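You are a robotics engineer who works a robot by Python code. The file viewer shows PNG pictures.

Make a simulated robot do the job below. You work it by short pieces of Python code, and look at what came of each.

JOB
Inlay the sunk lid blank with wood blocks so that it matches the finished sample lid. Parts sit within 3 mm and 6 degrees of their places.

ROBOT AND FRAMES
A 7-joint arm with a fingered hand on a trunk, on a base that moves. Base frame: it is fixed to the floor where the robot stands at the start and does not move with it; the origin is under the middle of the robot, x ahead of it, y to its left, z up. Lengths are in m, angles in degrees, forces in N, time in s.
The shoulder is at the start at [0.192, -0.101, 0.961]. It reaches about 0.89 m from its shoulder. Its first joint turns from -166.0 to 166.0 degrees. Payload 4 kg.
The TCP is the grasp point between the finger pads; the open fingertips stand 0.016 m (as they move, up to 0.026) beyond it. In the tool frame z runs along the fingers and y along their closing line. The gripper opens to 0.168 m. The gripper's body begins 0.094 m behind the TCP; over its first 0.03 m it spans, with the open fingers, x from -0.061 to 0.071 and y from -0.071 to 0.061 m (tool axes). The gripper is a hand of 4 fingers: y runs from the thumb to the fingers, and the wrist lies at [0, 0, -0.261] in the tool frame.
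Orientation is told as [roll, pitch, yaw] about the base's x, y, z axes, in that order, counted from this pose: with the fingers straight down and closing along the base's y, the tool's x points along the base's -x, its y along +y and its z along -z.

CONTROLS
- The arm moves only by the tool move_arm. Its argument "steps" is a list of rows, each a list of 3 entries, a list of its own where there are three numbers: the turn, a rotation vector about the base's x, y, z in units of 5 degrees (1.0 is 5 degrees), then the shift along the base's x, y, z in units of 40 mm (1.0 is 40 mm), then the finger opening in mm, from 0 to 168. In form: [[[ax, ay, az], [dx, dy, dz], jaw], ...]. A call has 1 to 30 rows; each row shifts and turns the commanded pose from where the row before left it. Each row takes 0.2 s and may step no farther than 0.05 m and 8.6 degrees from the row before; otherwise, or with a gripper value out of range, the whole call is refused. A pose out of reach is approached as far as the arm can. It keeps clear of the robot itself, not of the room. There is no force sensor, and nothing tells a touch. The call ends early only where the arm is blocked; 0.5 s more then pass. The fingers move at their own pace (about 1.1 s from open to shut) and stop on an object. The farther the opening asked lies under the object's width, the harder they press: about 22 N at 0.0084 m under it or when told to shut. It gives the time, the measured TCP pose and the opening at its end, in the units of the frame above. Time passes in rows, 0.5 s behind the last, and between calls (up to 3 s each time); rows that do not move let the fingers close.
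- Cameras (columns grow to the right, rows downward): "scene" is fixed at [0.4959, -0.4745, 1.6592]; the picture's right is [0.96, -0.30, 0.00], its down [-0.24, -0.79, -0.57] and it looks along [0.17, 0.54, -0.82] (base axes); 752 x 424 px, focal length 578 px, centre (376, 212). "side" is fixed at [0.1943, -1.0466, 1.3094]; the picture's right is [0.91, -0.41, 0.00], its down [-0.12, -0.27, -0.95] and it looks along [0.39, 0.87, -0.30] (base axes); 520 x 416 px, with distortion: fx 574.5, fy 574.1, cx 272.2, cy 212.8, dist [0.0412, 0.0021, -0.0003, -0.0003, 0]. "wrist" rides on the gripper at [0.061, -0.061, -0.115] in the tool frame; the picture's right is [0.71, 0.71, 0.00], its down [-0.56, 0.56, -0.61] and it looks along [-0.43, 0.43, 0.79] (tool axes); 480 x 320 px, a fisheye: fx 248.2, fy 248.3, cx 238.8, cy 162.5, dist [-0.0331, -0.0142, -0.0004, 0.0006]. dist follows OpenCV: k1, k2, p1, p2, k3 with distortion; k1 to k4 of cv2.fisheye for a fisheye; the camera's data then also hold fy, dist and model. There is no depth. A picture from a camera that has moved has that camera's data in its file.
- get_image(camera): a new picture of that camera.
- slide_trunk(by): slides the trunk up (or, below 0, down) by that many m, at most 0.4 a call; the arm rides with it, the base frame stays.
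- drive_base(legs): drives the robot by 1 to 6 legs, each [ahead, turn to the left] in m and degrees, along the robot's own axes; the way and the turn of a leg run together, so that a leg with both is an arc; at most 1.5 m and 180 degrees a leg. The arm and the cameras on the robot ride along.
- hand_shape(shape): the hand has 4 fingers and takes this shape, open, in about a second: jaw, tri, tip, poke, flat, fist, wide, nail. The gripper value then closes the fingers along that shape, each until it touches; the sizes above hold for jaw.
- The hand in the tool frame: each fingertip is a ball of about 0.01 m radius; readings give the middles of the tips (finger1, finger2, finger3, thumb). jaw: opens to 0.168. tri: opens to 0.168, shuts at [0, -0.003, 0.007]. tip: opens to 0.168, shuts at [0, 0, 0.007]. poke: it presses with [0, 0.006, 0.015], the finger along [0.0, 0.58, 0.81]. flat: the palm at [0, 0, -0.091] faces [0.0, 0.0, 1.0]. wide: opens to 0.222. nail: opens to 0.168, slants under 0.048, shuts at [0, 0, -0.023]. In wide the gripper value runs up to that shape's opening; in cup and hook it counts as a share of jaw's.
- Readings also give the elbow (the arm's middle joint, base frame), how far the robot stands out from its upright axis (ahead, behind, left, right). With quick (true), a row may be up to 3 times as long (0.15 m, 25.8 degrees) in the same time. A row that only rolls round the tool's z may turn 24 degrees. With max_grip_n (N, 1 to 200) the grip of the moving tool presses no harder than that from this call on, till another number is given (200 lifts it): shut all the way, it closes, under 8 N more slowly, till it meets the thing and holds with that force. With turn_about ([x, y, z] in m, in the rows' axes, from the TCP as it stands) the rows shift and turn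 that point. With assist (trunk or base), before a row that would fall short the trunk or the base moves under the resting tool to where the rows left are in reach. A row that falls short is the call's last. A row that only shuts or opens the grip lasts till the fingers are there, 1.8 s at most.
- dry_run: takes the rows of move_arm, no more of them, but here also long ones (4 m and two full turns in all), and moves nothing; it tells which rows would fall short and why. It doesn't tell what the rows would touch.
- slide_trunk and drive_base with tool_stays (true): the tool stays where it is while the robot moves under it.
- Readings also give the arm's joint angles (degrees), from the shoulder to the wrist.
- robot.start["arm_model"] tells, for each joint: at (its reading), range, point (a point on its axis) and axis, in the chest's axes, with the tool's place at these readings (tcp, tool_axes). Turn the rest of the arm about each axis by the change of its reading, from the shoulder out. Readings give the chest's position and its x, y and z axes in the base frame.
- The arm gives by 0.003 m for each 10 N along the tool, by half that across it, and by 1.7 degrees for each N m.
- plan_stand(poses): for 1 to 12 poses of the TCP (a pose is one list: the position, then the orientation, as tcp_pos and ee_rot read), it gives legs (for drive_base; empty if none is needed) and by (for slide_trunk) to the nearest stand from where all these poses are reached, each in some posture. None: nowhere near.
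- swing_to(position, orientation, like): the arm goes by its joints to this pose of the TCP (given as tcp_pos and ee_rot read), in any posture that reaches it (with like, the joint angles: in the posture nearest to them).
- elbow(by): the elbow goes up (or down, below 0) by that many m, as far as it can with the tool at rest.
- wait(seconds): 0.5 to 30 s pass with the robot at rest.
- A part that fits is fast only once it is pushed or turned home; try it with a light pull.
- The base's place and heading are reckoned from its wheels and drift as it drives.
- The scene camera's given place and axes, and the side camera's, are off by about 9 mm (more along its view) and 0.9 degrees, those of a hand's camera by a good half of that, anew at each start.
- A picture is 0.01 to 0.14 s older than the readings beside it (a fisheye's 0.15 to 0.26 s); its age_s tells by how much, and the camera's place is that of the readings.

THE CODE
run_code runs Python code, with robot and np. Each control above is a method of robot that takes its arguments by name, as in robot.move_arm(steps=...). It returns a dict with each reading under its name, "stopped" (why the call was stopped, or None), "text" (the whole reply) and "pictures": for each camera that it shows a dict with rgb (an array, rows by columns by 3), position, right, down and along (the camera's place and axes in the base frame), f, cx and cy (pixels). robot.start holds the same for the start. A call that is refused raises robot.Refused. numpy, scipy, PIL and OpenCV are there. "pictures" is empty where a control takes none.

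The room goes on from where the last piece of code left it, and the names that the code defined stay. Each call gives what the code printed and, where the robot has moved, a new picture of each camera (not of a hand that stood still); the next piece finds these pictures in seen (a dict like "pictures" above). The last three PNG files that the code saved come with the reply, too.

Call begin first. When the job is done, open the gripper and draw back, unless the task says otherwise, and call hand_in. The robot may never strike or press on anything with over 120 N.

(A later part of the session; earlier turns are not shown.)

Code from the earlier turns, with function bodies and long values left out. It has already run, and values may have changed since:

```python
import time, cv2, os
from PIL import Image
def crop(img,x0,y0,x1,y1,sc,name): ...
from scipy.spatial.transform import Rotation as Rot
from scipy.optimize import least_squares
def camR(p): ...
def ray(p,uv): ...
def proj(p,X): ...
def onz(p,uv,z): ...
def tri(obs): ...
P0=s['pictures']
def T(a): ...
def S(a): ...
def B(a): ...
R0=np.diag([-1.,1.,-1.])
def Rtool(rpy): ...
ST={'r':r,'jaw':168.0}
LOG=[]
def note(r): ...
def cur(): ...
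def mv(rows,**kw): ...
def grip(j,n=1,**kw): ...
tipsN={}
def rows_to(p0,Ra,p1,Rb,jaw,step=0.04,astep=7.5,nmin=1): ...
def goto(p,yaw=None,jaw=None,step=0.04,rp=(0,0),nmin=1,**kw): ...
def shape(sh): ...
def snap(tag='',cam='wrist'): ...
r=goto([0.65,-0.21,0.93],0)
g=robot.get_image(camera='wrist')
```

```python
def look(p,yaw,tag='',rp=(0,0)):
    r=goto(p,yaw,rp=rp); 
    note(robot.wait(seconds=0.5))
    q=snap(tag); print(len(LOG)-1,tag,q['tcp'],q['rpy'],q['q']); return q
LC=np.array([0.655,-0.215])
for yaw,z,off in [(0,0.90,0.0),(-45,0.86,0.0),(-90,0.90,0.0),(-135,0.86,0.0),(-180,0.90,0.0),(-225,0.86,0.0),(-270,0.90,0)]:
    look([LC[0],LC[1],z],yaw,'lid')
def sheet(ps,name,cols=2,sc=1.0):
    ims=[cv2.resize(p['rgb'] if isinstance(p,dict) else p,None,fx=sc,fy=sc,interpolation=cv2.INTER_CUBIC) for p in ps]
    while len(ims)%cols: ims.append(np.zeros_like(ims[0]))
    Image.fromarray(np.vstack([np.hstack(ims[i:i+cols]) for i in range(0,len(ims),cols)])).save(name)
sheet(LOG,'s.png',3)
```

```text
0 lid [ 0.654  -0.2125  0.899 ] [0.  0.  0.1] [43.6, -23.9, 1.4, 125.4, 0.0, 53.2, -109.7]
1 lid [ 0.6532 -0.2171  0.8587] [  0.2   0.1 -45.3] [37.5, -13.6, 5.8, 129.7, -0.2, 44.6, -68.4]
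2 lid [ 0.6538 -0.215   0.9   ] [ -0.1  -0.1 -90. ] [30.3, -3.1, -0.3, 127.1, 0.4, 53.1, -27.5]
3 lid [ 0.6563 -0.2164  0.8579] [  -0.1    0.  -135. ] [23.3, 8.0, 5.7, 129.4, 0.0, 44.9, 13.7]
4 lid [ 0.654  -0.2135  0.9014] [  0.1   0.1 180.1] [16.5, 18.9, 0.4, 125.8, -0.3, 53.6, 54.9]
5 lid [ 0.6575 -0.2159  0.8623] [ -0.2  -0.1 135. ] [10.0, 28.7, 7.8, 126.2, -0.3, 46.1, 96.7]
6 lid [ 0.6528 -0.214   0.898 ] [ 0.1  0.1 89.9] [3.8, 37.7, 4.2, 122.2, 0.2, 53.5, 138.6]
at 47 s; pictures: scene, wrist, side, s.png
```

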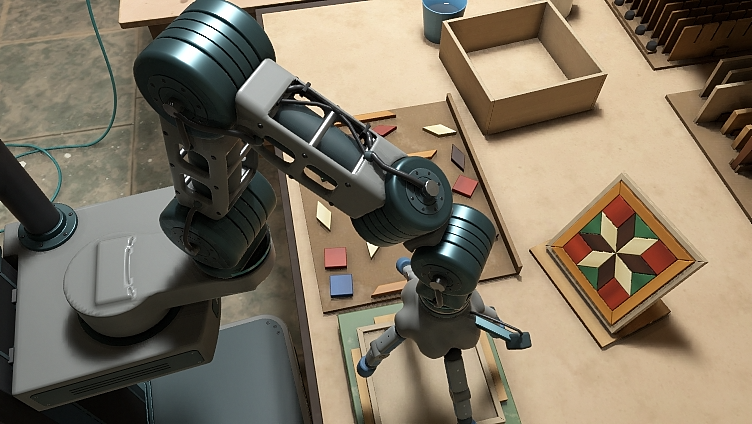

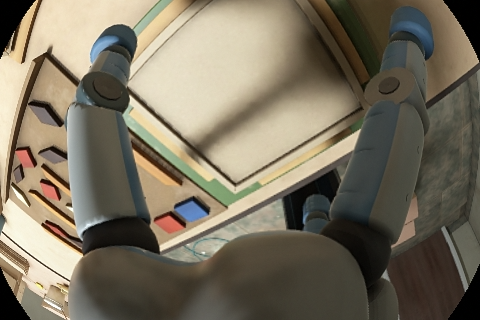

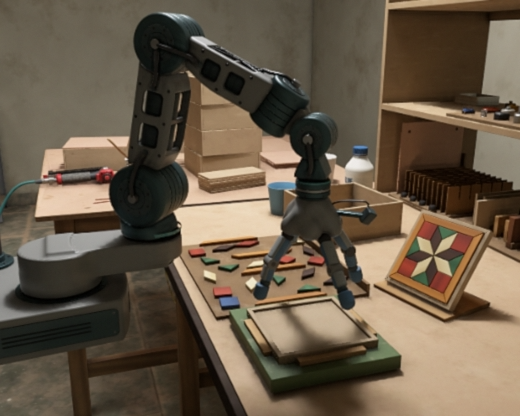

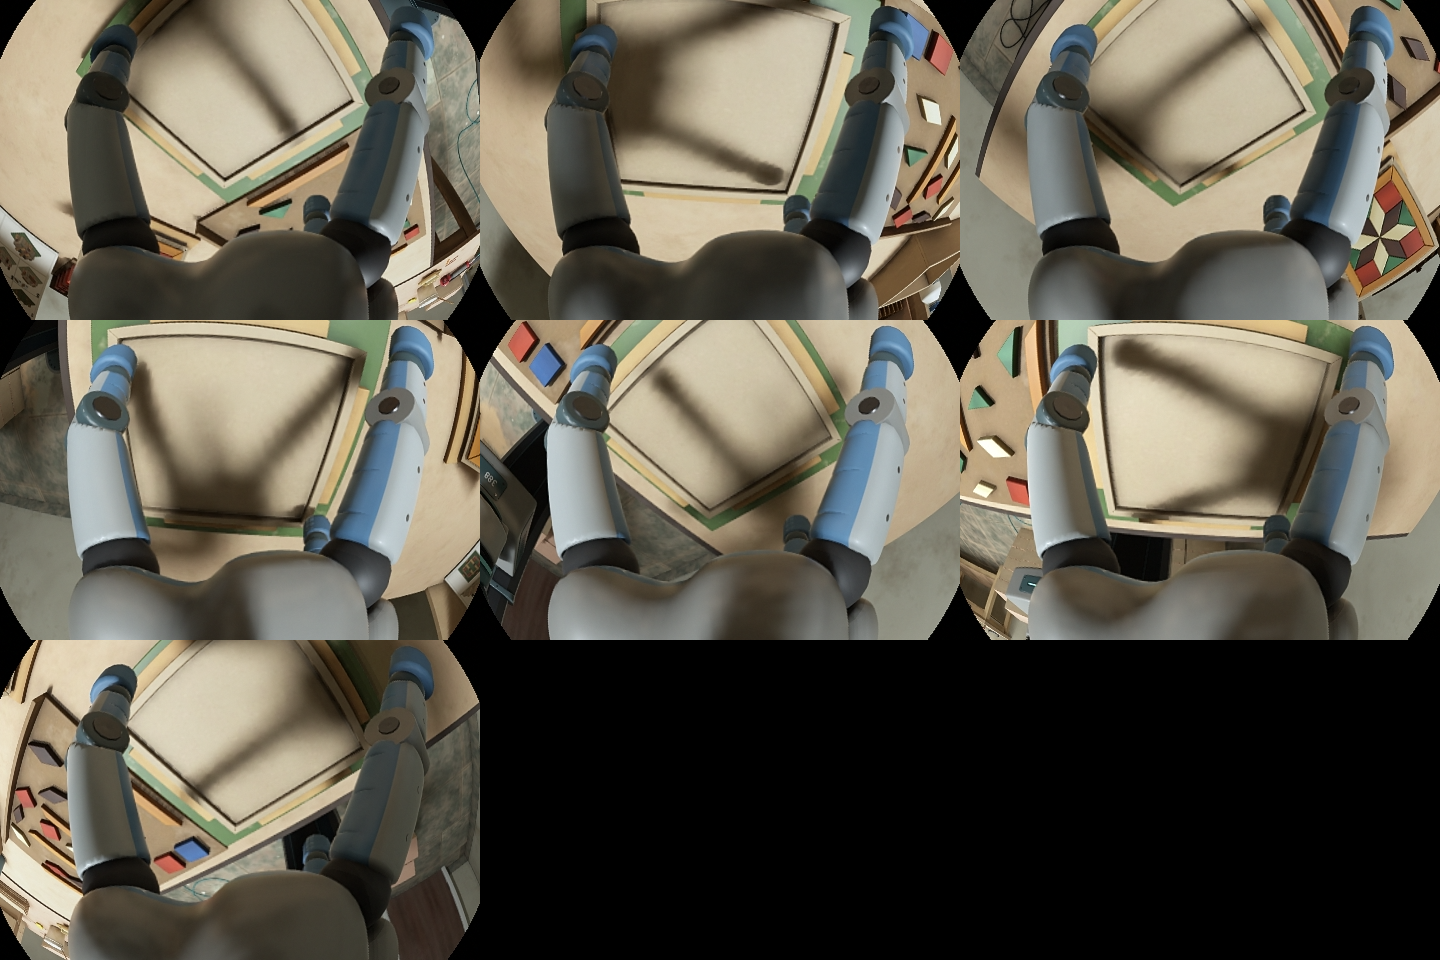

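```python
for p,yaw in [((0.65,-0.05,0.90),-225),((0.66,0.05,0.87),-180),((0.66,0.17,0.87),-135),((0.68,0.29,0.87),-135),((0.78,0.22,0.88),-90),((0.78,0.10,0.87),-90),((0.74,0.02,0.87),-45),((0.68,0.12,0.90),-45),((0.66,0.24,0.87),0),((0.76,0.2,0.90),30),((0.70,0.1,0.87),60),((0.66,0.05,0.87),0)]:
    look(p,yaw,'tray')
sheet(LOG[7:],'s.png',3)
```

```text
7 tray [ 0.6485 -0.0492  0.9004] [ -0.1   0.1 134.8] [-8.4, 26.6, -10.0, 137.3, -0.2, 52.7, 117.2]
8 tray [0.6606 0.0483 0.8703] [   0.2   -0.1 -179.8] [-14.7, 13.0, -4.7, 138.9, 0.3, 46.0, 91.3]
9 tray [0.6607 0.1709 0.8704] [  -0.1   -0.2 -135. ] [-22.7, -0.6, 1.2, 132.4, -0.1, 46.6, 68.3]
10 tray [0.6774 0.289  0.8685] [  -0.1   -0.2 -135. ] [-32.9, -2.2, 14.7, 115.0, -0.1, 50.4, 80.2]
11 tray [0.782  0.2194 0.8812] [  0.    0.3 -89.9] [-17.3, -7.1, 24.5, 97.6, -0.6, 57.8, 24.9]
12 tray [0.783  0.0997 0.8697] [  0.    0.2 -89.9] [-7.1, -4.7, 19.2, 108.3, -0.6, 52.4, 12.3]
13 tray [0.7384 0.0227 0.8689] [  0.2  -0.2 -44.9] [6.2, -13.4, 9.6, 121.9, 0.0, 48.1, -37.7]
14 tray [0.679  0.117  0.9007] [ -0.1   0.1 -45. ] [-4.8, -17.2, -2.4, 129.1, 0.0, 53.4, -22.7]
15 tray [0.6602 0.2412 0.8707] [ 0.1  0.1 -0.3] [-12.0, -28.3, 9.4, 122.0, -0.1, 48.6, -49.3]
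16 tray [0.7603 0.1996 0.8995] [-0.2 -0.2 30.2] [-3.0, -26.5, 19.9, 100.6, 0.4, 59.3, -90.9]
17 tray [0.7028 0.0981 0.8722] [ 0.3  0.2 59.9] [11.2, -35.8, 8.4, 123.2, -0.3, 48.7, -125.0]
18 tray [0.6572 0.0545 0.8697] [ 0.  -0.2 -0.2] [8.3, -26.7, -3.9, 138.3, 0.0, 45.5, -71.6]
at 73 s; pictures: scene, wrist, side, s.png
```

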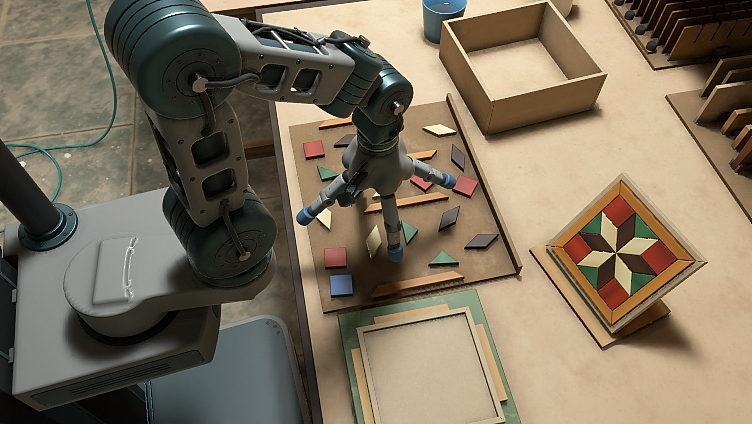

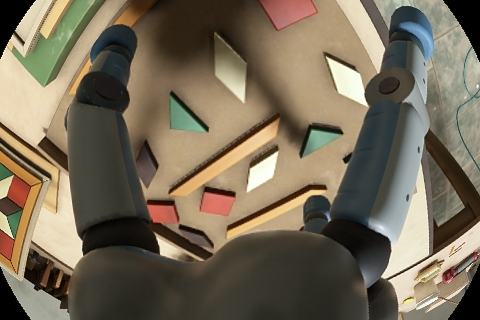

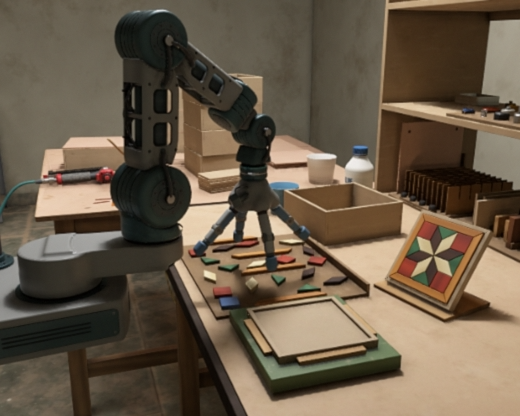

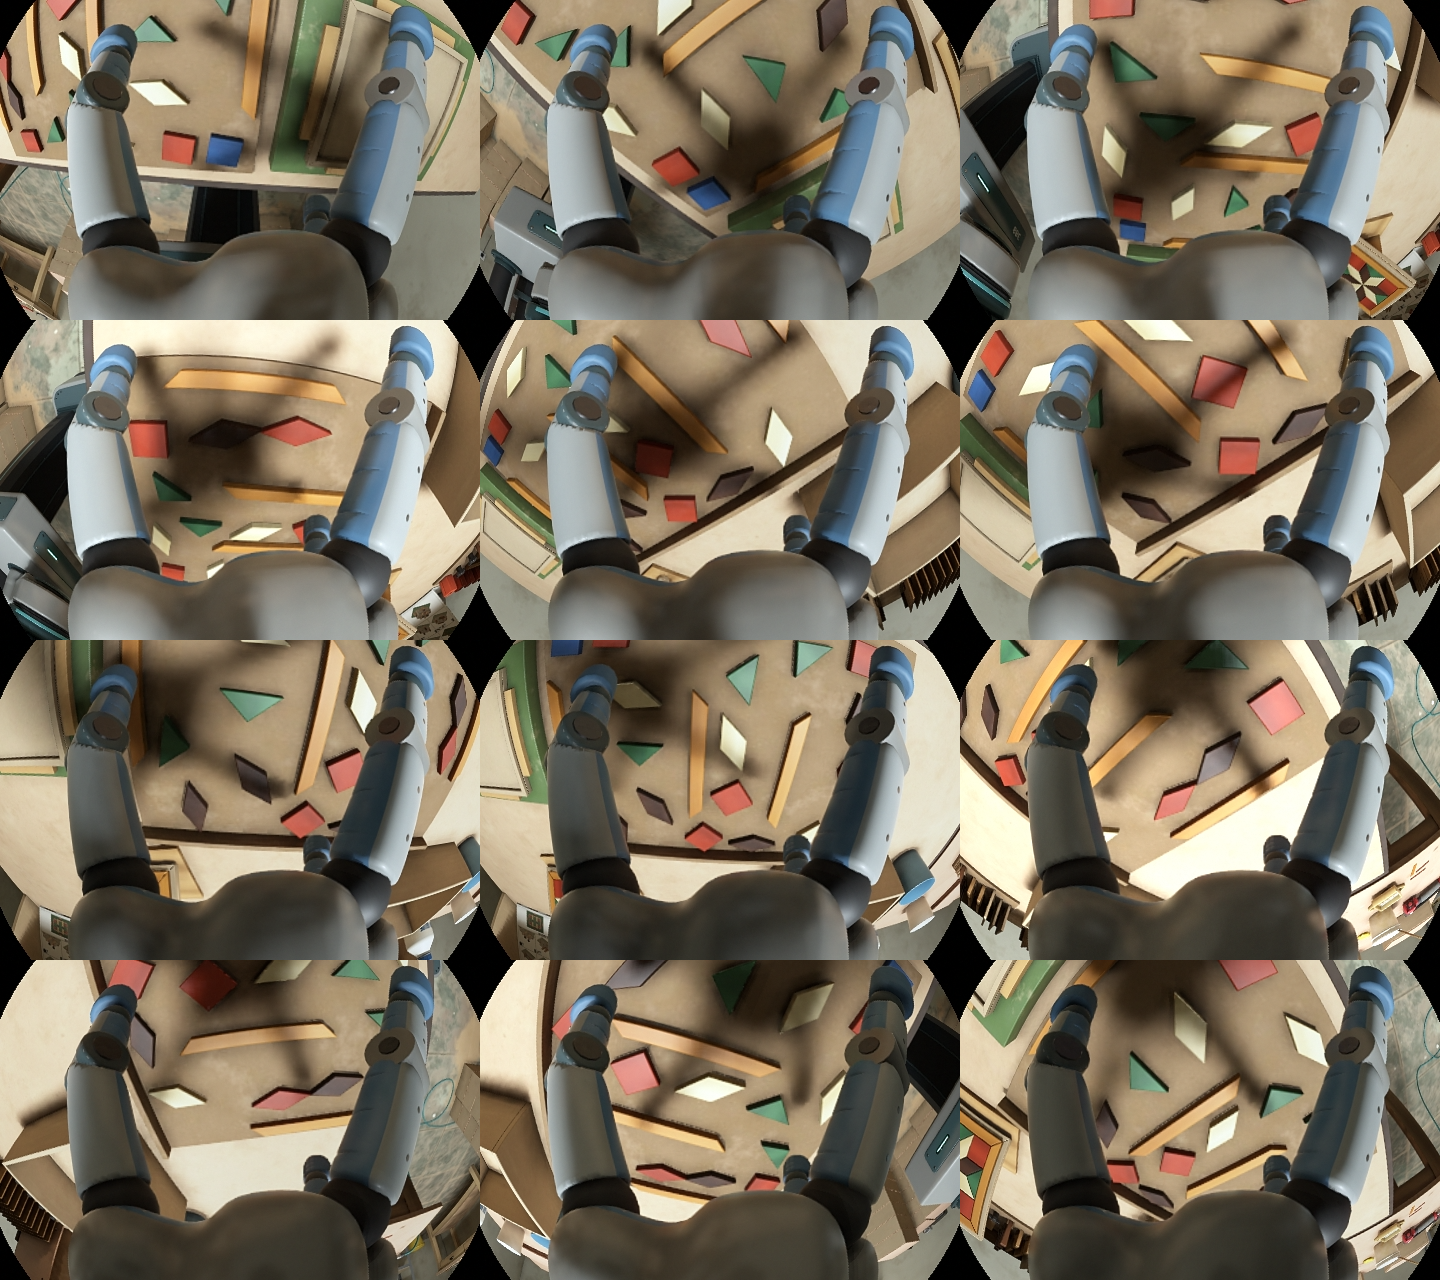

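```python
for p in LOG[:19:3]:
    Rt=Rtool(p['rpy']); print(Rt.T@(p['position']-p['tcp']),(Rt.T@camR(p)).T.ravel(),p['age_s'])
COR={'S1':[(158,170),(463,122),(435,102),(183,143)],'S2':[(306,310),(628,259),(607,284),(343,327)],'S3':[(336,511),(676,449),(640,428),(362,478)],'S4':[(366,843),(737,768),(697,743),(392,800)],
'R1':[(92,231),(165,221),(178,279),(103,290)],'R2':[(573,333),(632,375),(583,419),(520,378)],'R3':[(724,359),(793,384),(763,443),(689,416)],'R4':[(180,654),(263,649),(267,724),(182,730)],
'G1':[(148,322),(243,363),(168,378)],'G2':[(225,430),(335,411),(288,464)],'G3':[(485,541),(508,634),(552,578)],'G4':[(594,718),(715,709),(650,661)],
'C1':[(570,172),(640,156),(706,186),(635,201)],'C2':[(371,449),(410,397),(488,380),(450,432)],'C3':[(153,463),(207,512),(201,577),(146,527)],'C4':[(386,560),(409,626),(366,691),(344,624)],
'D1':[(216,243),(265,197),(340,196),(291,240)],'D2':[(691,236),(741,286),(735,340),(685,288)],'D3':[(720,483),(705,545),(634,582),(650,518)],'D4':[(738,652),(793,596),(874,595),(820,651)],
'xr':[(337,200),(392,162),(467,163),(412,203)],'xb':[(199,760),(288,756),(291,836),(202,843)]}
C3={k:onz(P0['scene'],[T(a) for a in v],0.768) for k,v in COR.items()}
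for k,v in C3.items(): print(k,np.round(1000*np.linalg.norm(v-np.roll(v,-1,0),axis=1),1))
def overlay(p,polys,sc=2,col=(0,255,255),pr=None):
    pr=pr or proj
    im=cv2.resize(p['rgb'],None,fx=sc,fy=sc,interpolation=cv2.INTER_CUBIC)
    for v in polys:
        pts=np.vstack([np.linspace(v[i],v[(i+1)%len(v)],10) for i in range(len(v))])
        uv=(pr(p,pts)+.5)*sc-.5
        if np.abs(uv).max()>5000: continue
        cv2.polylines(im,[np.round(uv*16).astype(np.int32)],False,col,1,cv2.LINE_AA,4)
    return im
sheet([overlay(LOG[i],C3.values(),1.5) for i in (8,10,14,18)],'s.png',2)
```

```text
[ 0.0599 -0.062  -0.1161] [ 0.7067  0.7075  0.0002 -0.5573  0.5568 -0.616  -0.436   0.4351  0.7877] 0.209
[ 0.0621 -0.0596 -0.1188] [ 0.7083  0.7059  0.0008 -0.5561  0.5587 -0.6153 -0.4348  0.4353  0.7882] 0.195
[ 0.0604 -0.0614 -0.1158] [ 0.7073  0.7069  0.0018 -0.557   0.5588 -0.6144 -0.4353  0.4337  0.789 ] 0.181
[ 0.0626 -0.0615 -0.1164] [ 0.7082  0.706  -0.0003 -0.5576  0.559  -0.6137 -0.433   0.4349  0.7896] 0.2
[ 0.0598 -0.0597 -0.1166] [ 0.7066  0.7076 -0.0014 -0.5595  0.5574 -0.6134 -0.4332  0.4342  0.7897] 0.203
[ 0.0589 -0.0605 -0.1173] [ 0.7068  0.7074 -0.0003 -0.5589  0.5582 -0.6132 -0.4336  0.4336  0.7899] 0.205
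[ 0.0596 -0.062  -0.1167] [ 0.7087  0.7055 -0.0007 -0.5572  0.5591 -0.6139 -0.4327  0.4354  0.7893] 0.208
S1 [162.9  20.7 135.9  22.6]
S2 [165.4  20.1 134.9  21.4]
S3 [165.4  20.6 136.2  22.4]
S4 [164.9  20.5 136.3  23.2]
R1 [37.5 39.6 37.8 39.9]
R2 [38.  36.7 38.6 39. ]
R3 [35.7 39.7 37.7 40. ]
R4 [37.2 38.5 37.3 38.9]
G1 [54.4 37.3 36.9]
G2 [53.8 38.3 36.6]
G3 [51.2 36.7 36.4]
G4 [53.8 36.6 39.4]
C1 [38.8 39.  38.8 38.3]
C2 [36.3 39.4 36.7 39.1]
C3 [38.9 36.1 38.5 36.7]
C4 [37.1 38.9 36.3 39.5]
D1 [39.4 38.7 38.7 38.1]
D2 [40.  35.1 40.  34.8]
D3 [36.4 39.7 36.7 39.7]
D4 [40.6 37.  40.7 36.8]
xr [38.8 39.1 40.1 38.7]
xb [38.7 38.6 37.9 40. ]
at 73 s; pictures: s.png
```

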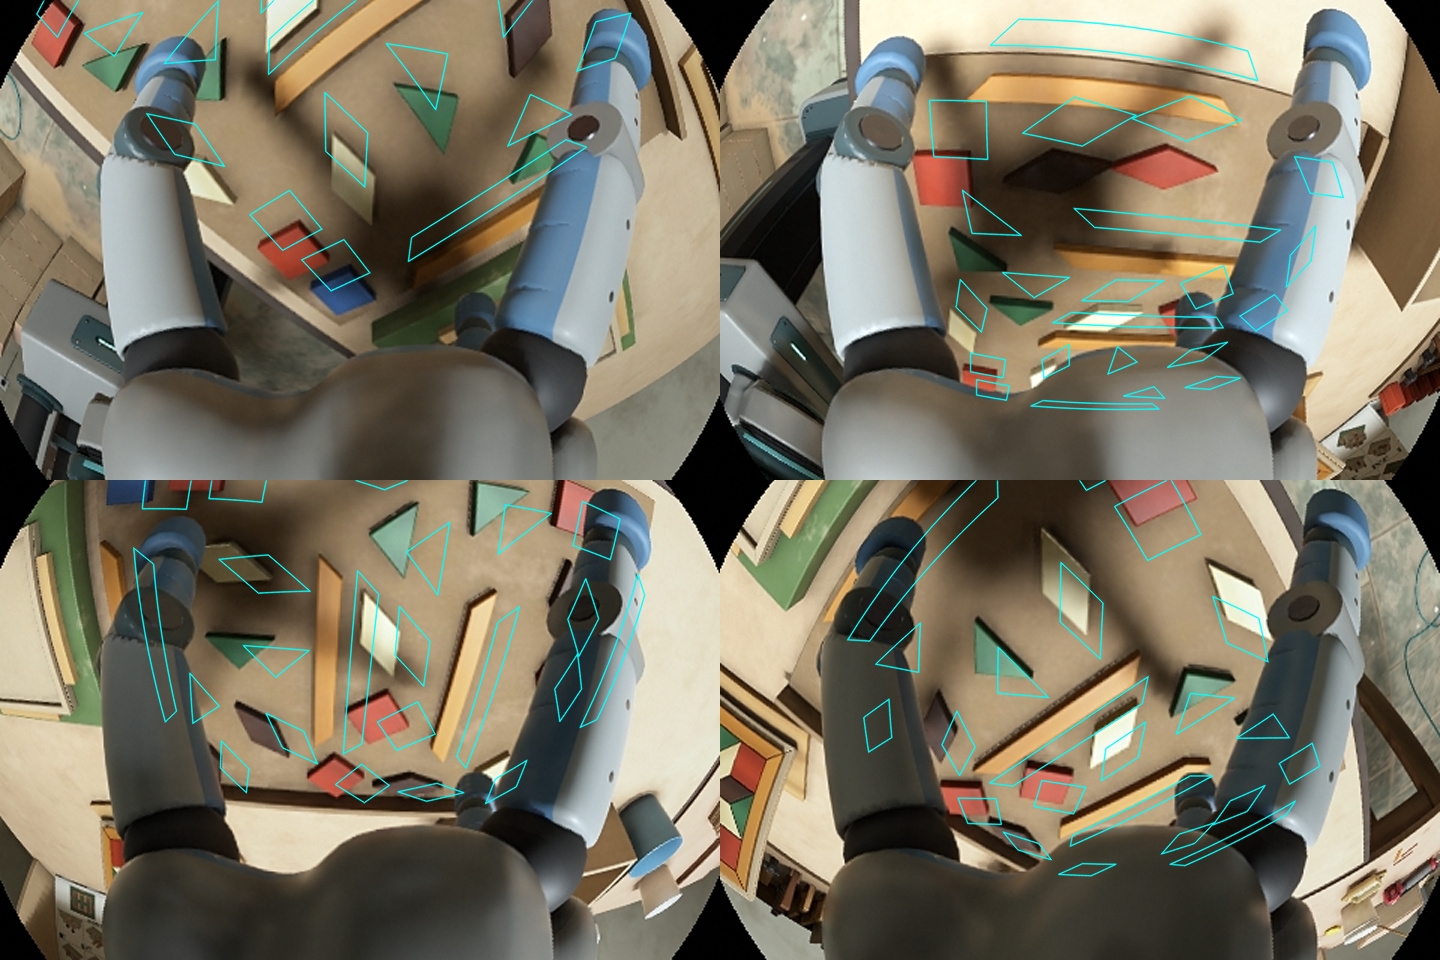

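```python
clicks={8:[(394,83),(458,94),(445,152),(258,244),(329,251),(289,277),(311,290),(376,293),(338,315),(374,222)],
10:[(x-720,y) for x,y in [(1167,151),(1217,170),(1167,189),(915,158),(970,156),(971,205),(922,205),(970,98),(1240,124)]],
14:[(x,y-480) for x,y in [(370,534),(416,504),(404,575),(308,775),(363,778),(338,797),(320,557)]],
18:[(x-720,y-480) for x,y in [(976,620),(976,670),(1030,678),(1208,561),(1268,638),(1088,634)]]}
allc=[(k,i,v[i]) for k,v in C3.items() for i in range(len(v))]
AC=np.array([a[2] for a in allc])
corr=[]
for vi,cl in clicks.items():
    uv=(np.array(cl)+.5)/1.5-.5
    X=onz(LOG[vi],uv,0.768)
    for u,x in zip(uv,X):
        d=AC[:,:2]-(x[:2]+[0.015,0.022]); j=np.argmin(np.linalg.norm(d,axis=1))
        corr.append((vi,u,j)); print(vi,allc[j][:2],np.round((AC[j]-x)[:2]*1000,1))
def f(x):
    out=[]
    for vi,u,j in corr:
        X=Rot.from_rotvec([0,0,x[3]]).apply(AC[j]-[0.72,0.13,0.768])*x[4]+[0.72,0.13,0.768]+x[:3]
        out+=list(proj(LOG[vi],X)[0]-u)
    return np.array(out)
so=least_squares(f,[0,0,0,0,1.],loss='soft_l1',f_scale=3); print(so.x,np.round(so.fun,1))
```

```text
8 ('G3', 0) [13.6 21.4]
8 ('G3', 2) [11.6 24.2]
8 ('G3', 1) [13.9 27.2]
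8 ('R4', 0) [17.8 20.9]
8 ('R4', 2) [11.5 18.1]
8 ('R4', 3) [18.6 21.6]
8 ('xb', 0) [20.3 27.4]
8 ('xb', 2) [12.3 21. ]
8 ('xb', 3) [18.4 25.9]
8 ('C4', 2) [15.4 25.8]
10 ('xr', 3) [11.9  8. ]
10 ('xr', 2) [10.7 37.9]
10 ('xr', 3) [ 8.5 36.1]
10 ('R1', 0) [17.7 40. ]
10 ('R1', 1) [14.7 36.8]
10 ('R1', 2) [16.4 35.1]
10 ('R1', 3) [17.2 38.1]
10 ('S1', 0) [15.  32.5]
10 ('S1', 1) [ 7.4 31.6]
14 ('G2', 2) [11.9 24.1]
14 ('G2', 0) [10.9 22.7]
14 ('G2', 1) [13.3 24.2]
14 ('R3', 2) [12.4 25.5]
14 ('R3', 0) [10.  25.4]
14 ('R3', 1) [ 8.1 26.4]
14 ('S3', 0) [10.1 24.8]
18 ('G3', 1) [ 5.3 22.9]
18 ('G3', 2) [ 4.3 22.6]
18 ('G3', 0) [ 2.9 19.4]
18 ('C3', 2) [12.2 20.4]
18 ('C3', 0) [ 9.9 16.4]
18 ('C4', 0) [ 7.  18.2]
[-0.0134 -0.0237  0.011  -0.0002  0.9698] [ 2.   3.3 -1.   2.5 -1.2 -0.4  3.1  2.   1.9  6.4  3.2  1.5  0.7 -1.4  0.6  4.3  1.   0.2 -0.2  0.5 -2.5 23.9  0.8 -3.2 -2.5 -1.4  1.3 -5.6  0.2 -2.6  2.
 -0.3  1.2 -2.7  1.1  0.6 -3.   1.5  0.2  2.5 -0.8  1.1  0.5  4.   0.9  3.   1.   1.9  1.4  1.   0.4  0.9  4.   0.2  4.1  0.1  3.6 -2.5  0.   2.8  0.3 -0.6
  1.  -1.4]
at 73 s; pictures: none, as the robot has not moved
```

```python
from scipy.ndimage import map_coordinates, gaussian_filter
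from scipy.sparse import lil_matrix
MASK=np.ones((320,480),np.uint8)
for poly in [[(86,45),(105,20),(138,22),(141,60),(133,85),(130,112),(153,215),(163,255),(60,265),(61,110),(75,80)],[(385,30),(395,3),(438,5),(437,60),(434,130),(410,230),(392,262),(320,232),(362,105),(362,80),(382,60)],[(0,245),(165,250),(205,255),(240,230),(290,226),(480,226),(480,320),(0,320)],[(299,200),(315,190),(334,198),(334,235),(299,235)]]:
    cv2.fillPoly(MASK,[np.array(poly,np.int32)],0)
yy,xx=np.mgrid[:320,:480]; MASK[np.hypot(xx-238.8,yy-162.5)>240]=0; MASK[:2]=0
DIM={'aR':0.037,'aD':0.037,'aG':0.037,'L':0.159,'w':0.0145,'h':0.006}
def shp(k,D=None):
    D=D or DIM; t={'xr':'D','xb':'R'}.get(k,k[0])
    if t=='R': a=D['aR']/2; return np.array([[a,a],[-a,a],[-a,-a],[a,-a]])
    if t in 'CD': a=D['aD']; c=a*np.cos(np.pi/8); s_=a*np.sin(np.pi/8); return np.array([[c,0],[0,s_],[-c,0],[0,-s_]])
    if t=='G': q=D['aG']/np.sqrt(2); return np.array([[q,-q/3],[0,2*q/3],[-q,-q/3]])   # apex along +y, origin centroid
    if t=='S': L=D['L']/2; w=D['w']; return np.array([[L,-w/2],[L-w,w/2],[-L+w,w/2],[-L,-w/2]]) # short side along +y
def rot2(a): a=np.radians(a); return np.array([[np.cos(a),-np.sin(a)],[np.sin(a),np.cos(a)]])
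def poly(k,pose,z,D=None):
    v=shp(k,D)@rot2(pose[2]).T+pose[:2]; return np.c_[v,np.full(len(v),z)]
x=so.x
PP={}
for k,v in C3.items():
    X=Rot.from_rotvec([0,0,x[3]]).apply(v-[0.72,0.13,0.768])*x[4]+[0.72,0.13,0.768]+x[:3]
    best=None
    for a in np.arange(-180,180,0.5):
        m=shp(k)@rot2(a).T; m=m-m.mean(0)+X[:,:2].mean(0)
        e=np.linalg.norm(m[:,None]-X[None,:,:2],axis=2).min(1).sum()
        if best is None or e<best[0]-1e-9: best=(e,a)
    PP[k]=np.array([*X[:,:2].mean(0),best[1]])
ZT=0.779
def lin(p):
    if 'lin' not in p: p['lin']=np.sqrt((p['rgb'].astype(np.float32)/255)**2.2+0.002)*255
    return p['lin']
def profiles(p,uv,n,ts,tang=1.0):
    im=lin(p); t=np.c_[-n[:,1],n[:,0]]; acc=0
    for o in (-tang,0,tang):
        q=uv[:,None,:]+ts[None,:,None]*n[:,None,:]+o*t[:,None,:]
        acc=acc+np.stack([map_coordinates(im[...,c],[q[...,1],q[...,0]],order=1,mode='nearest') for c in range(3)],-1)
    return acc/3
def inmask(uv,M):
    i=np.round(uv).astype(int); ok=(i[:,0]>=2)&(i[:,0]<M.shape[1]-2)&(i[:,1]>=2)&(i[:,1]<M.shape[0]-2)
    o=np.zeros(len(uv),bool); o[ok]=M[i[ok,1],i[ok,0]]>0; return o
def edge_meas(p,cam,V,rng,M,sp=0.005,marg=0.005,thr=8,edges=None,first=True):
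    """V: ccw top polygon. returns list (edge idx,t,uv,normal,strength)"""
    out=[]; ts=np.arange(-rng-1,rng+1.01,0.25)
    for e in (edges if edges is not None else range(len(V))):
        A,Bq=V[e],V[(e+1)%len(V)]; Ln=np.linalg.norm(Bq-A); n=max(2,int((Ln-2*marg)/sp)+1)
        t=np.linspace(marg/Ln,1-marg/Ln,n); X=A+t[:,None]*(Bq-A); d=(Bq-A)/Ln; o=np.array([d[1],-d[0],0])
        uv=proj(cam,X); tg=proj(cam,X+d*1e-4)-uv; tg/=np.linalg.norm(tg,axis=1,keepdims=True)
        nn=np.c_[tg[:,1],-tg[:,0]]; nn*=np.sign(((proj(cam,X+o*1e-4)-uv)*nn).sum(1))[:,None]
        ok=inmask(uv,M)&inmask(uv+nn*(rng+1),M)&inmask(uv-nn*(rng+1),M)&(((X-cam['position'])@cam['along'])>0.02)
        if not ok.any(): continue
        pf=profiles(p,uv[ok],nn[ok],ts)
        g=np.linalg.norm(pf[:,4:]-pf[:,:-4],axis=2); g=gaussian_filter(g,(0,1.2)); tt=ts[2:-2]
        for gi,u,nv,ti in zip(g,uv[ok],nn[ok],t[ok]):
            pk=[i for i in range(1,len(gi)-1) if gi[i]>=gi[i-1] and gi[i]>gi[i+1] and gi[i]>max(thr,0.45*gi.max())]
            if not pk: continue
            i=pk[0] if first else min(pk,key=lambda i:abs(tt[i])); den=gi[i-1]-2*gi[i]+gi[i+1]; off=tt[i]+0.25*0.5*(gi[i-1]-gi[i+1])/den
            out.append((e,ti,u+nv*off,nv,gi[i]))
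    return out
HE=np.zeros(6)
def camfix(p,he=None,dv=None):
    he=HE if he is None else he
    q={k:p[k] for k in('f','cx','cy','fy','dist','model') if k in p}
    Rc=Rot.from_matrix(camR(p)).as_matrix(); pos=p['position']+Rc@he[:3]; Rc=Rc@Rot.from_rotvec(he[3:]).as_matrix()
    if dv is not None: pos=pos+dv[:3]; Rc=Rot.from_rotvec(dv[3:]).as_matrix()@Rc
    q.update(position=pos,right=Rc[:,0],down=Rc[:,1],along=Rc[:,2]); return q
keys=list(PP); VI=list(range(7,19)); DV={i:np.zeros(6) for i in range(len(LOG))}
def ba(rng,st,sr,fs=0.4,verbose=True):
    global HE,ZT
    obs=[]
    for vi in VI:
        cam=camfix(LOG[vi],HE,DV[vi])
        for ki,k in enumerate(keys):
            if np.linalg.norm(PP[k][:2]-cam['position'][:2])>0.26: continue
            for e,t,u,n,g in edge_meas(LOG[vi],cam,poly(k,PP[k],ZT),rng,MASK): obs.append((vi,ki,e,t,*u,*n))
    O=np.array(obs); vi_=O[:,0].astype(int); ki_=O[:,1].astype(int); e_=O[:,2].astype(int)
    dk=['aR','aD','aG','L','w']
    x0=np.r_[HE,ZT,[DIM[d] for d in dk],np.concatenate([PP[k]*[1,1,0.001] for k in keys]),np.concatenate([DV[v] for v in VI])]
    nk=len(keys)
    def un(x):
        D=dict(DIM); D.update(zip(dk,x[7:12])); return x[:6],x[6],D,x[12:12+3*nk].reshape(-1,3)*[1,1,1000],x[12+3*nk:].reshape(-1,6)
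    def f(x):
        he,z,D,pp,dv=un(x); A=np.zeros((nk,5,3))
        for i,k in enumerate(keys):
            v=poly(k,pp[i],z,D); A[i,:len(v)]=v; A[i,len(v)]=v[0]
        X=A[ki_,e_]*(1-O[:,3:4])+A[ki_,e_+1]*O[:,3:4]; res=np.zeros(len(O))
        for j,v in enumerate(VI):
            m=vi_==v; res[m]=((proj(camfix(LOG[v],he,dv[j]),X[m])-O[m,4:6])*O[m,6:8]).sum(1)
        res=np.sign(res)*fs*np.sqrt(np.log1p((res/fs)**2))
        return np.r_[res/1.0,(dv[:,:3]/st).ravel(),(dv[:,3:]/np.radians(sr)).ravel(),he[:3]/0.005,he[3:]/0.01]
    so=least_squares(f,x0,x_scale=0.001,max_nfev=15)
    HE,ZT,D,pp,dv=un(so.x); DIM.update(D)
    for i,k in enumerate(keys): PP[k]=pp[i]
    for j,v in enumerate(VI): DV[v]=dv[j]
    r=so.fun[:len(O)]
    if verbose: print(len(O),'med',np.median(np.abs(r)).round(3),'HE',np.round(HE[:3]*1000,2),np.degrees(HE[3:]).round(2),'z',round(ZT,4),{k:round(v*1000,2) for k,v in DIM.items()})
t0=time.time()
for rng,fs in [(7,3),(6,2),(4,1),(3,0.7),(2,0.4),(2,0.4)]: ba(rng,0.001,0.15,fs)
print(time.time()-t0)
for v in VI: print(v,np.round(DV[v][:3]*1000,2),np.degrees(DV[v][3:]).round(2))
def ovfix(i,polys,sc=1.5): 
    q=camfix(LOG[i],HE,DV.get(i)); q['rgb']=LOG[i]['rgb']; return overlay(q,polys,sc)
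sheet([ovfix(i,[poly(k,PP[k],ZT) for k in keys]) for i in (8,10,14,18)],'s.png',2)
```

```text
2854 med 0.316 HE [ 1.04 -1.15 -1.1 ] [-1.26  0.15 -0.29] z 0.7896 {'aR': np.float64(36.43), 'aD': np.float64(35.87), 'aG': np.float64(34.17), 'L': np.float64(156.14), 'w': np.float64(14.44), 'h': 6.0}
2743 med 0.235 HE [ 0.72 -1.55 -1.53] [-1.42  0.2  -0.14] z 0.79 {'aR': np.float64(36.46), 'aD': np.float64(36.29), 'aG': np.float64(34.64), 'L': np.float64(157.44), 'w': np.float64(14.56), 'h': 6.0}
2792 med 0.199 HE [ 0.57 -1.75 -1.66] [-1.47  0.23 -0.12] z 0.7901 {'aR': np.float64(36.43), 'aD': np.float64(36.35), 'aG': np.float64(34.84), 'L': np.float64(157.89), 'w': np.float64(14.56), 'h': 6.0}
2840 med 0.184 HE [ 0.55 -1.78 -1.69] [-1.48  0.23 -0.12] z 0.7901 {'aR': np.float64(36.49), 'aD': np.float64(36.38), 'aG': np.float64(34.91), 'L': np.float64(158.05), 'w': np.float64(14.55), 'h': 6.0}
2875 med 0.163 HE [ 0.55 -1.9  -1.76] [-1.51  0.23 -0.11] z 0.7901 {'aR': np.float64(36.59), 'aD': np.float64(36.43), 'aG': np.float64(34.85), 'L': np.float64(158.03), 'w': np.float64(14.53), 'h': 6.0}
2875 med 0.167 HE [ 0.54 -1.89 -1.76] [-1.51  0.23 -0.1 ] z 0.7901 {'aR': np.float64(36.57), 'aD': np.float64(36.43), 'aG': np.float64(34.85), 'L': np.float64(158.06), 'w': np.float64(14.53), 'h': 6.0}
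82.93543314933777
7 [-0.5  -0.24  0.49] [0.02 0.05 0.02]
8 [0.48 0.28 0.18] [-0.01 -0.02 -0.01]
9 [ 0.25 -0.22 -0.31] [ 0.04 -0.05  0.08]
10 [-0.05  0.73  1.  ] [-0.08 -0.01  0.03]
11 [-0.19 -0.44  0.06] [-0.04  0.02 -0.03]
12 [-0.35  0.17 -0.25] [0.05 0.01 0.01]
13 [ 0.3  -0.61 -0.24] [-0.07  0.   -0.01]
14 [ 0.42 -0.03  0.03] [ 0.04 -0.08 -0.05]
15 [-0.03 -0.61 -0.5 ] [-0.07  0.01  0.02]
16 [-0.38  0.29 -0.13] [ 0.02  0.02 -0.03]
17 [ 0.27 -0.26  0.07] [ 0.02 -0.02  0.01]
18 [-0.22  0.95 -0.4 ] [ 0.03  0.03 -0.02]
at 73 s; pictures: s.png
```

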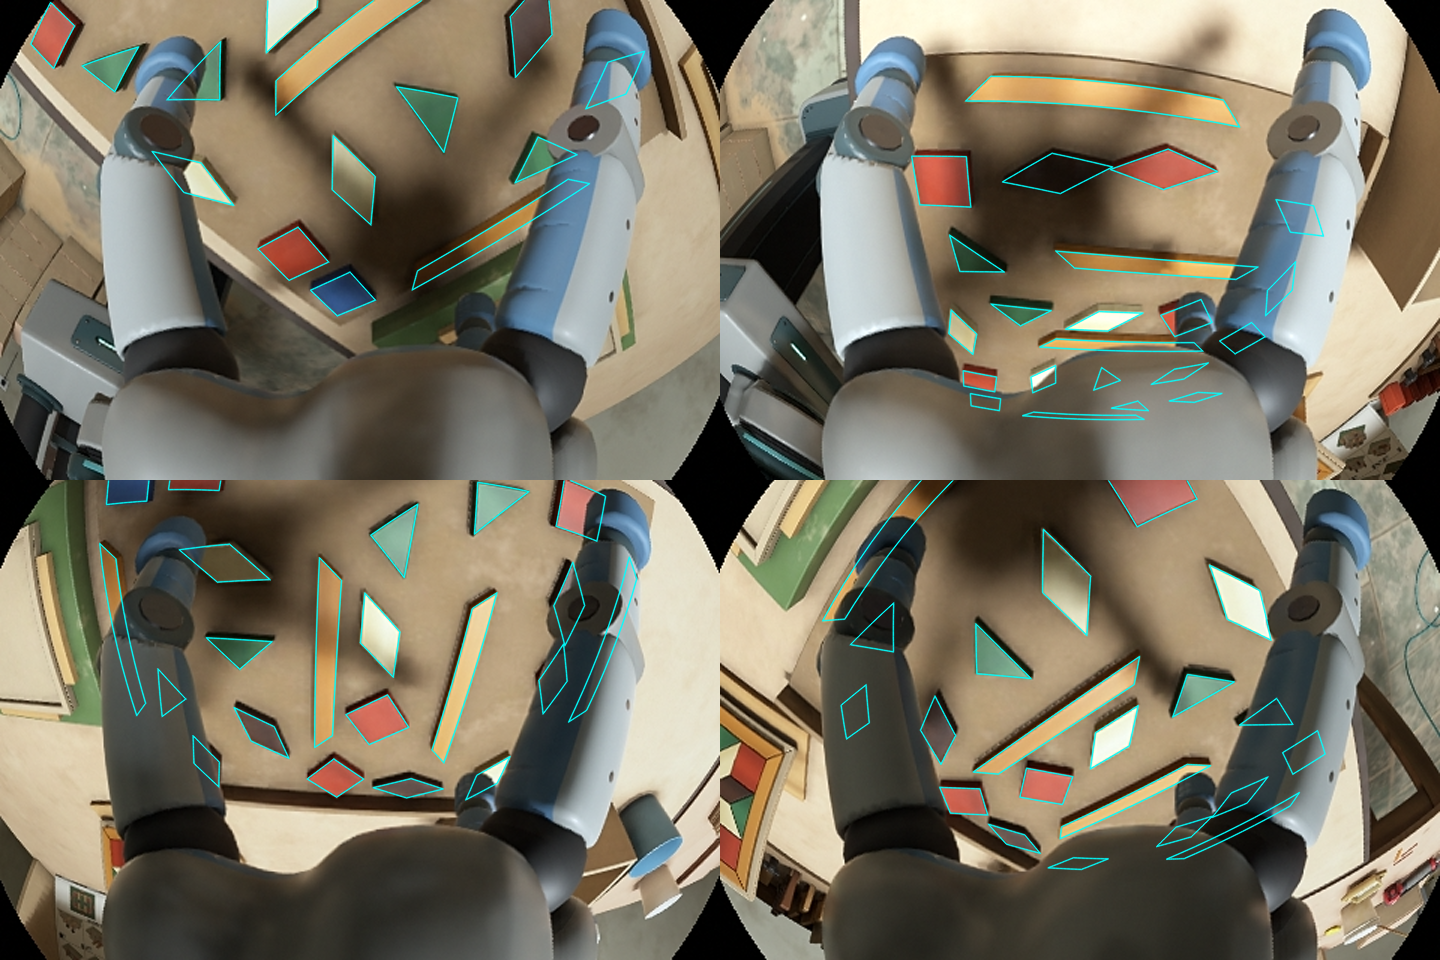

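```python
CT=np.array([0.061,-0.061,-0.1165])
Rct=np.mean([Rtool(p['rpy']).T@camR(p) for p in LOG],0); Rct=Rot.from_matrix(Rct).as_matrix()
CT=np.mean([Rtool(p['rpy']).T@(p['position']-p['tcp']) for p in LOG],0); print(CT,Rct.T)
def toolpose(p):
    Rt=Rot.from_matrix(camR(p)).as_matrix()@Rct.T; return p['position']-Rt@CT,Rt
def rpy_of(Rt): return Rot.from_matrix(Rt@R0.T).as_euler('xyz',degrees=True)
for p in LOG:
    t,Rt=toolpose(p); print(t,np.round((p['tcp']-t)*1000,1),rpy_of(Rt).round(2))
for p,yaw,rp in [((0.68,0.10,0.93),0,(22,0)),((0.68,0.16,0.93),0,(0,-22)),((0.70,0.15,0.93),-45,(-20,0)),((0.70,0.15,0.93),-90,(0,20)),((0.70,0.15,0.93),-135,(18,-15)),((0.70,0.10,0.93),-180,(-15,-18))]:
    look(p,yaw,'tilt',rp)
goto((0.68,0.05,0.93),-135)
sheet(LOG[19:],'s.png',3)
```

```text
[ 0.0607 -0.0606 -0.1165] [[ 0.7072  0.707  -0.    ]
 [-0.558   0.5581 -0.6142]
 [-0.4342  0.4343  0.7892]]
[ 0.6551 -0.2138  0.8988] [-1.1  1.3  0.2] [ 0.08 -0.1   0.06]
[ 0.6539 -0.2169  0.8588] [-0.7 -0.2 -0.1] [  0.18   0.2  -45.39]
[ 0.6538 -0.2157  0.8999] [-0.   0.7  0.1] [  0.03  -0.28 -89.89]
[ 0.658  -0.2163  0.8604] [-1.7 -0.1 -2.5] [  -0.07   -0.09 -134.91]
[ 0.6557 -0.214   0.9013] [-1.7  0.5  0.1] [  -0.09    0.28 -179.96]
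[ 0.6567 -0.2151  0.8626] [ 0.8 -0.8 -0.3] [ -0.18  -0.19 134.76]
[ 0.6537 -0.2135  0.8974] [-0.9 -0.5  0.6] [ 0.04  0.01 89.91]
[ 0.6506 -0.0491  0.8988] [-2.1 -0.1  1.6] [ -0.06   0.01 134.76]
[0.6624 0.0489 0.8704] [-1.8 -0.6 -0.1] [   0.24   -0.04 -179.67]
[0.6615 0.1729 0.8703] [-0.8 -2.   0.1] [  -0.11   -0.16 -134.91]
[0.6787 0.2888 0.8676] [-1.3  0.2  0.9] [  -0.11   -0.14 -134.97]
[0.784  0.2196 0.8815] [-2.  -0.2 -0.3] [ -0.12   0.35 -89.85]
[0.7839 0.0989 0.8697] [-0.9  0.8 -0. ] [  0.02   0.3  -89.95]
[0.739  0.0237 0.8693] [-0.6 -1.  -0.4] [  0.32  -0.14 -44.98]
[0.6783 0.1179 0.9008] [ 0.7 -0.9 -0.1] [ -0.1    0.03 -45.12]
[0.662  0.2412 0.8714] [-1.8  0.  -0.7] [ 0.06  0.16 -0.33]
[0.7633 0.1996 0.8996] [-3.   0.  -0.1] [-0.22 -0.11 30.28]
[0.7026 0.0989 0.8709] [ 0.2 -0.8  1.3] [ 0.27  0.08 59.94]
[0.6582 0.0532 0.8699] [-1.   1.3 -0.2] [ 0.01 -0.16 -0.08]
19 tilt [0.681  0.0979 0.9294] [21.7  0.   0.3] [16.6, -17.9, -3.0, 129.2, -33.8, 48.3, -62.4]
20 tilt [0.6777 0.1622 0.93  ] [  0.3 -22.1  -0.2] [-13.2, -31.2, -19.3, 143.4, 19.2, 38.1, -59.6]
21 tilt [0.7002 0.1496 0.9297] [-20.3  -0.1 -44.7] [-17.1, -13.7, 20.0, 98.5, 29.6, 79.8, -42.8]
22 tilt [0.7015 0.1497 0.929 ] [  0.   20.2 -90.4] [-23.4, 33.2, 1.8, 123.2, -34.7, 53.2, 19.0]
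23 tilt [0.6997 0.1503 0.9305] [  17.9  -15.1 -134.5] [-49.1, 19.2, 14.6, 108.7, 44.1, 58.7, 34.4]
24 tilt [0.6999 0.0978 0.9318] [-14.7 -17.9 179.8] [-35.7, 53.9, 24.7, 93.9, -50.7, 78.9, 123.0]
at 94 s; pictures: scene, wrist, side, s.png
```

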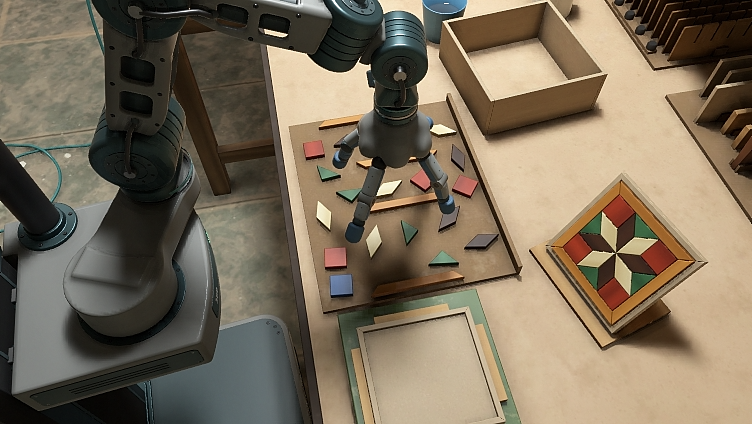

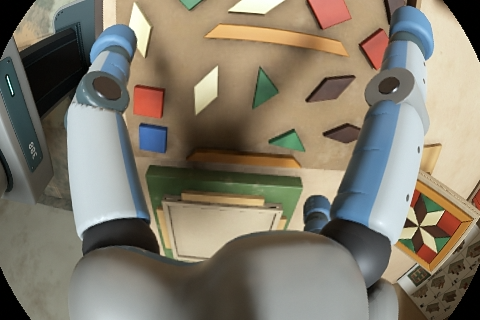

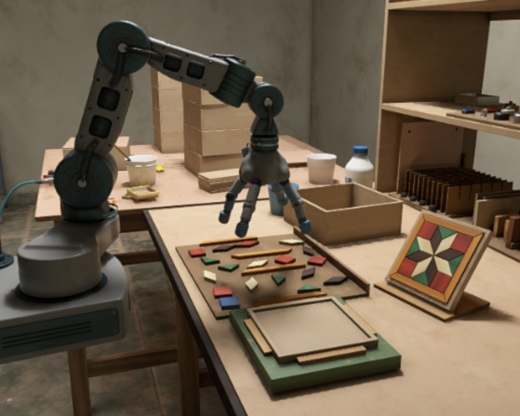

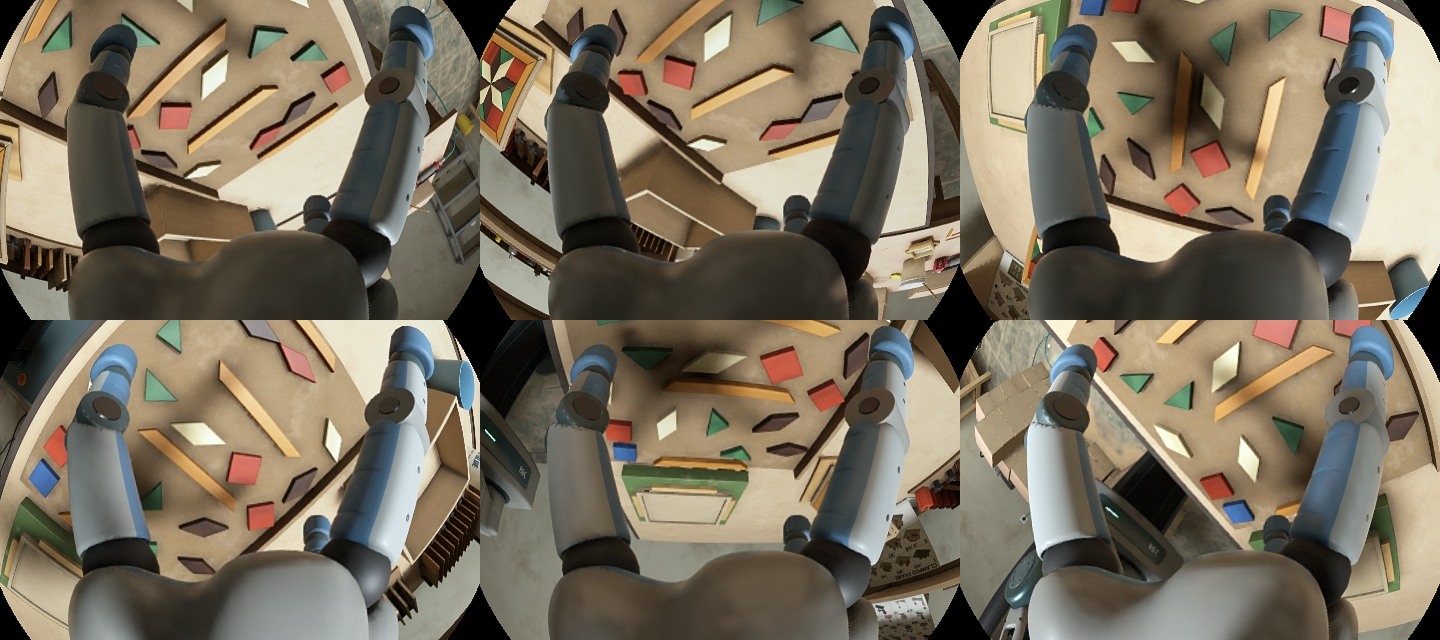

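```python
def ba(rng,st,sr,fs=0.4,verbose=True):
    global HE,ZT,ZS
    obs=[]
    for vi in VI:
        cam=camfix(LOG[vi],HE,DV[vi])
        for ki,k in enumerate(keys):
            if np.linalg.norm(PP[k][:2]-cam['position'][:2])>0.24: continue
            for e,t,u,n,g in edge_meas(LOG[vi],cam,poly(k,PP[k],ZT),rng,MASK): obs.append((vi,ki,e,t,*u,*n))
    O=np.array(obs); vi_=O[:,0].astype(int); ki_=O[:,1].astype(int); e_=O[:,2].astype(int)
    dk=['aR','aD','aG','L','w']; nk=len(keys); nv=len(VI)
    x0=np.r_[HE,ZT,[DIM[d] for d in dk],np.concatenate([PP[k]*[1,1,0.001] for k in keys]),np.concatenate([DV[v] for v in VI])]
    def un(x):
        D=dict(DIM); D.update(zip(dk,x[7:12])); return x[:6],x[6],D,x[12:12+3*nk].reshape(-1,3)*[1,1,1000],x[12+3*nk:].reshape(-1,6)
    def f(x):
        he,z,D,pp,dv=un(x); A=np.zeros((nk,5,3))
        for i,k in enumerate(keys):
            v=poly(k,pp[i],z,D); A[i,:len(v)]=v; A[i,len(v)]=v[0]
        X=A[ki_,e_]*(1-O[:,3:4])+A[ki_,e_+1]*O[:,3:4]; res=np.zeros(len(O))
        for j,v in enumerate(VI):
            m=vi_==v; res[m]=((proj(camfix(LOG[v],he,dv[j]),X[m])-O[m,4:6])*O[m,6:8]).sum(1)
        return res
    x=x0.copy(); vj=np.array([VI.index(v) for v in vi_]); N=len(O)
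    pw=np.zeros(len(x)); pw[:3]=1/0.005; pw[3:6]=1/0.02; pw[12+3*nk:]=np.tile([1/st]*3+[1/np.radians(sr)]*3,nv)
    for it in range(5):
        r=f(x); J=np.zeros((N,len(x))); h=1e-6
        for i in range(12): y=x.copy(); y[i]+=h; J[:,i]=(f(y)-r)/h
        for c in range(3): y=x.copy(); y[12+c:12+3*nk:3]+=h; J[np.arange(N),12+3*ki_+c]=(f(y)-r)/h
        for c in range(6): y=x.copy(); y[12+3*nk+c::6]+=h; J[np.arange(N),12+3*nk+6*vj+c]=(f(y)-r)/h
        w=1/(1+(r/fs)**2)/0.6**2
        H=J.T@(J*w[:,None])+np.diag(pw**2)+np.eye(len(x))*1e-3; x=x-np.linalg.solve(H,J.T@(w*r)+pw**2*x)
    HE,ZT,D,pp,dv=un(x); DIM.update(D); sd=np.sqrt(np.diag(np.linalg.inv(H)))
    for i,k in enumerate(keys): PP[k]=pp[i]
    for j,v in enumerate(VI): DV[v]=dv[j]
    if verbose: print(N,'med',np.median(np.abs(r)).round(3),'HE',np.round(HE[:3]*1000,2),np.degrees(HE[3:]).round(2),'z',round(ZT,4),'sd',(sd[[0,1,2,6]]*1000).round(2),{k:round(float(v)*1000,2) for k,v in DIM.items()})
VI=list(range(7,25))
for i in range(len(LOG)): DV.setdefault(i,np.zeros(6))
t0=time.time()
for rng,fs in [(4,1),(3,0.7),(2,0.4),(2,0.4)]: ba(rng,0.0005,0.05,fs)
print(time.time()-t0)
for v in VI: print(v,np.round(DV[v][:3]*1000,2),np.degrees(DV[v][3:]).round(2))
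print('cam in tool',CT+Rct@HE[:3])
for k in keys: print(k,PP[k])
```

```text
4222 med 0.19 HE [ 0.55  4.22 -9.58] [-1.51  0.27 -0.12] z 0.7999 sd [0.22 0.42 0.53 0.63] {'aR': 36.46, 'aD': 36.37, 'aG': 34.7, 'L': 157.86, 'w': 14.52, 'h': 6.0}
4278 med 0.178 HE [ 0.54  4.23 -9.74] [-1.53  0.28 -0.13] z 0.8001 sd [0.22 0.42 0.53 0.63] {'aR': 36.52, 'aD': 36.44, 'aG': 34.64, 'L': 158.07, 'w': 14.52, 'h': 6.0}
4336 med 0.168 HE [ 0.58  4.15 -9.85] [-1.57  0.26 -0.13] z 0.8002 sd [0.23 0.43 0.54 0.63] {'aR': 36.62, 'aD': 36.48, 'aG': 34.61, 'L': 158.07, 'w': 14.49, 'h': 6.0}
4331 med 0.167 HE [ 0.55  4.14 -9.85] [-1.57  0.27 -0.13] z 0.8002 sd [0.23 0.43 0.54 0.63] {'aR': 36.61, 'aD': 36.48, 'aG': 34.58, 'L': 158.07, 'w': 14.49, 'h': 6.0}
9.204600095748901
7 [-0.52  0.02  0.5 ] [0.01 0.02 0.02]
8 [0.38 0.42 0.16] [ 0.01 -0.01 -0.01]
9 [ 0.25  0.17 -0.24] [ 0.02 -0.    0.04]
10 [-0.26  0.79  0.74] [-0.02  0.01 -0.01]
11 [-0.36 -0.22  0.19] [-0.01  0.03  0.  ]
12 [-0.37  0.47 -0.16] [0.03 0.02 0.01]
13 [ 0.27 -0.74 -0.14] [-0.03 -0.   -0.01]
14 [0.41 0.05 0.22] [ 0.02 -0.04 -0.03]
15 [-0.2  -0.59 -0.42] [-0.04  0.    0.01]
16 [-0.26  0.46  0.05] [ 0.01  0.01 -0.01]
17 [ 0.38 -0.07  0.15] [ 0.01 -0.02  0.01]
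18 [-0.2   0.93 -0.38] [ 0.02  0.02 -0.01]
19 [-0.7  -0.09 -0.31] [-0.02  0.02  0.02]
20 [-0.03  0.29 -0.55] [-0.    0.02  0.02]
21 [ 0.28 -0.58 -0.22] [-0.02 -0.02 -0.01]
22 [ 0.55 -0.48  0.21] [-0.01 -0.03 -0.06]
23 [ 0.27 -0.5  -0.55] [ 0.   -0.01  0.01]
24 [ 0.11 -0.33  0.76] [-0.01  0.02  0.03]
cam in tool [ 0.0631 -0.0622 -0.1268]
S1 [ 0.6963  0.3211 -4.4553]
S2 [  0.7422   0.196  174.132 ]
S3 [ 0.7242  0.0961 -4.5753]
S4 [ 0.689  -0.0658 -4.6951]
R1 [  0.5931   0.2681 -94.4523]
R2 [   0.7741    0.1346 -149.5973]
R3 [   0.8419    0.0983 -134.4523]
R4 [   0.5717    0.0208 -103.5151]
G1 [  0.6018   0.202  135.8329]
G2 [  0.6324   0.1427 172.3812]
G3 [  0.7085   0.0339 -96.9302]
G4 [  0.7466  -0.0369 -13.9135]
C1 [  0.8455   0.2428 -27.2331]
C2 [   0.7012    0.1338 -161.8159]
C3 [  0.5743   0.1108 -85.5722]
C4 [   0.6438    0.0322 -114.9406]
D1 [   0.6663    0.2716 -171.2704]
D2 [  0.8555   0.1668 -92.9627]
D3 [   0.7877    0.0395 -145.4499]
D4 [   0.824    -0.0224 -174.178 ]
xr [   0.7323    0.2759 -178.5909]
xb [   0.5674   -0.0331 -101.9395]
at 94 s; pictures: none, as the robot has not moved
```

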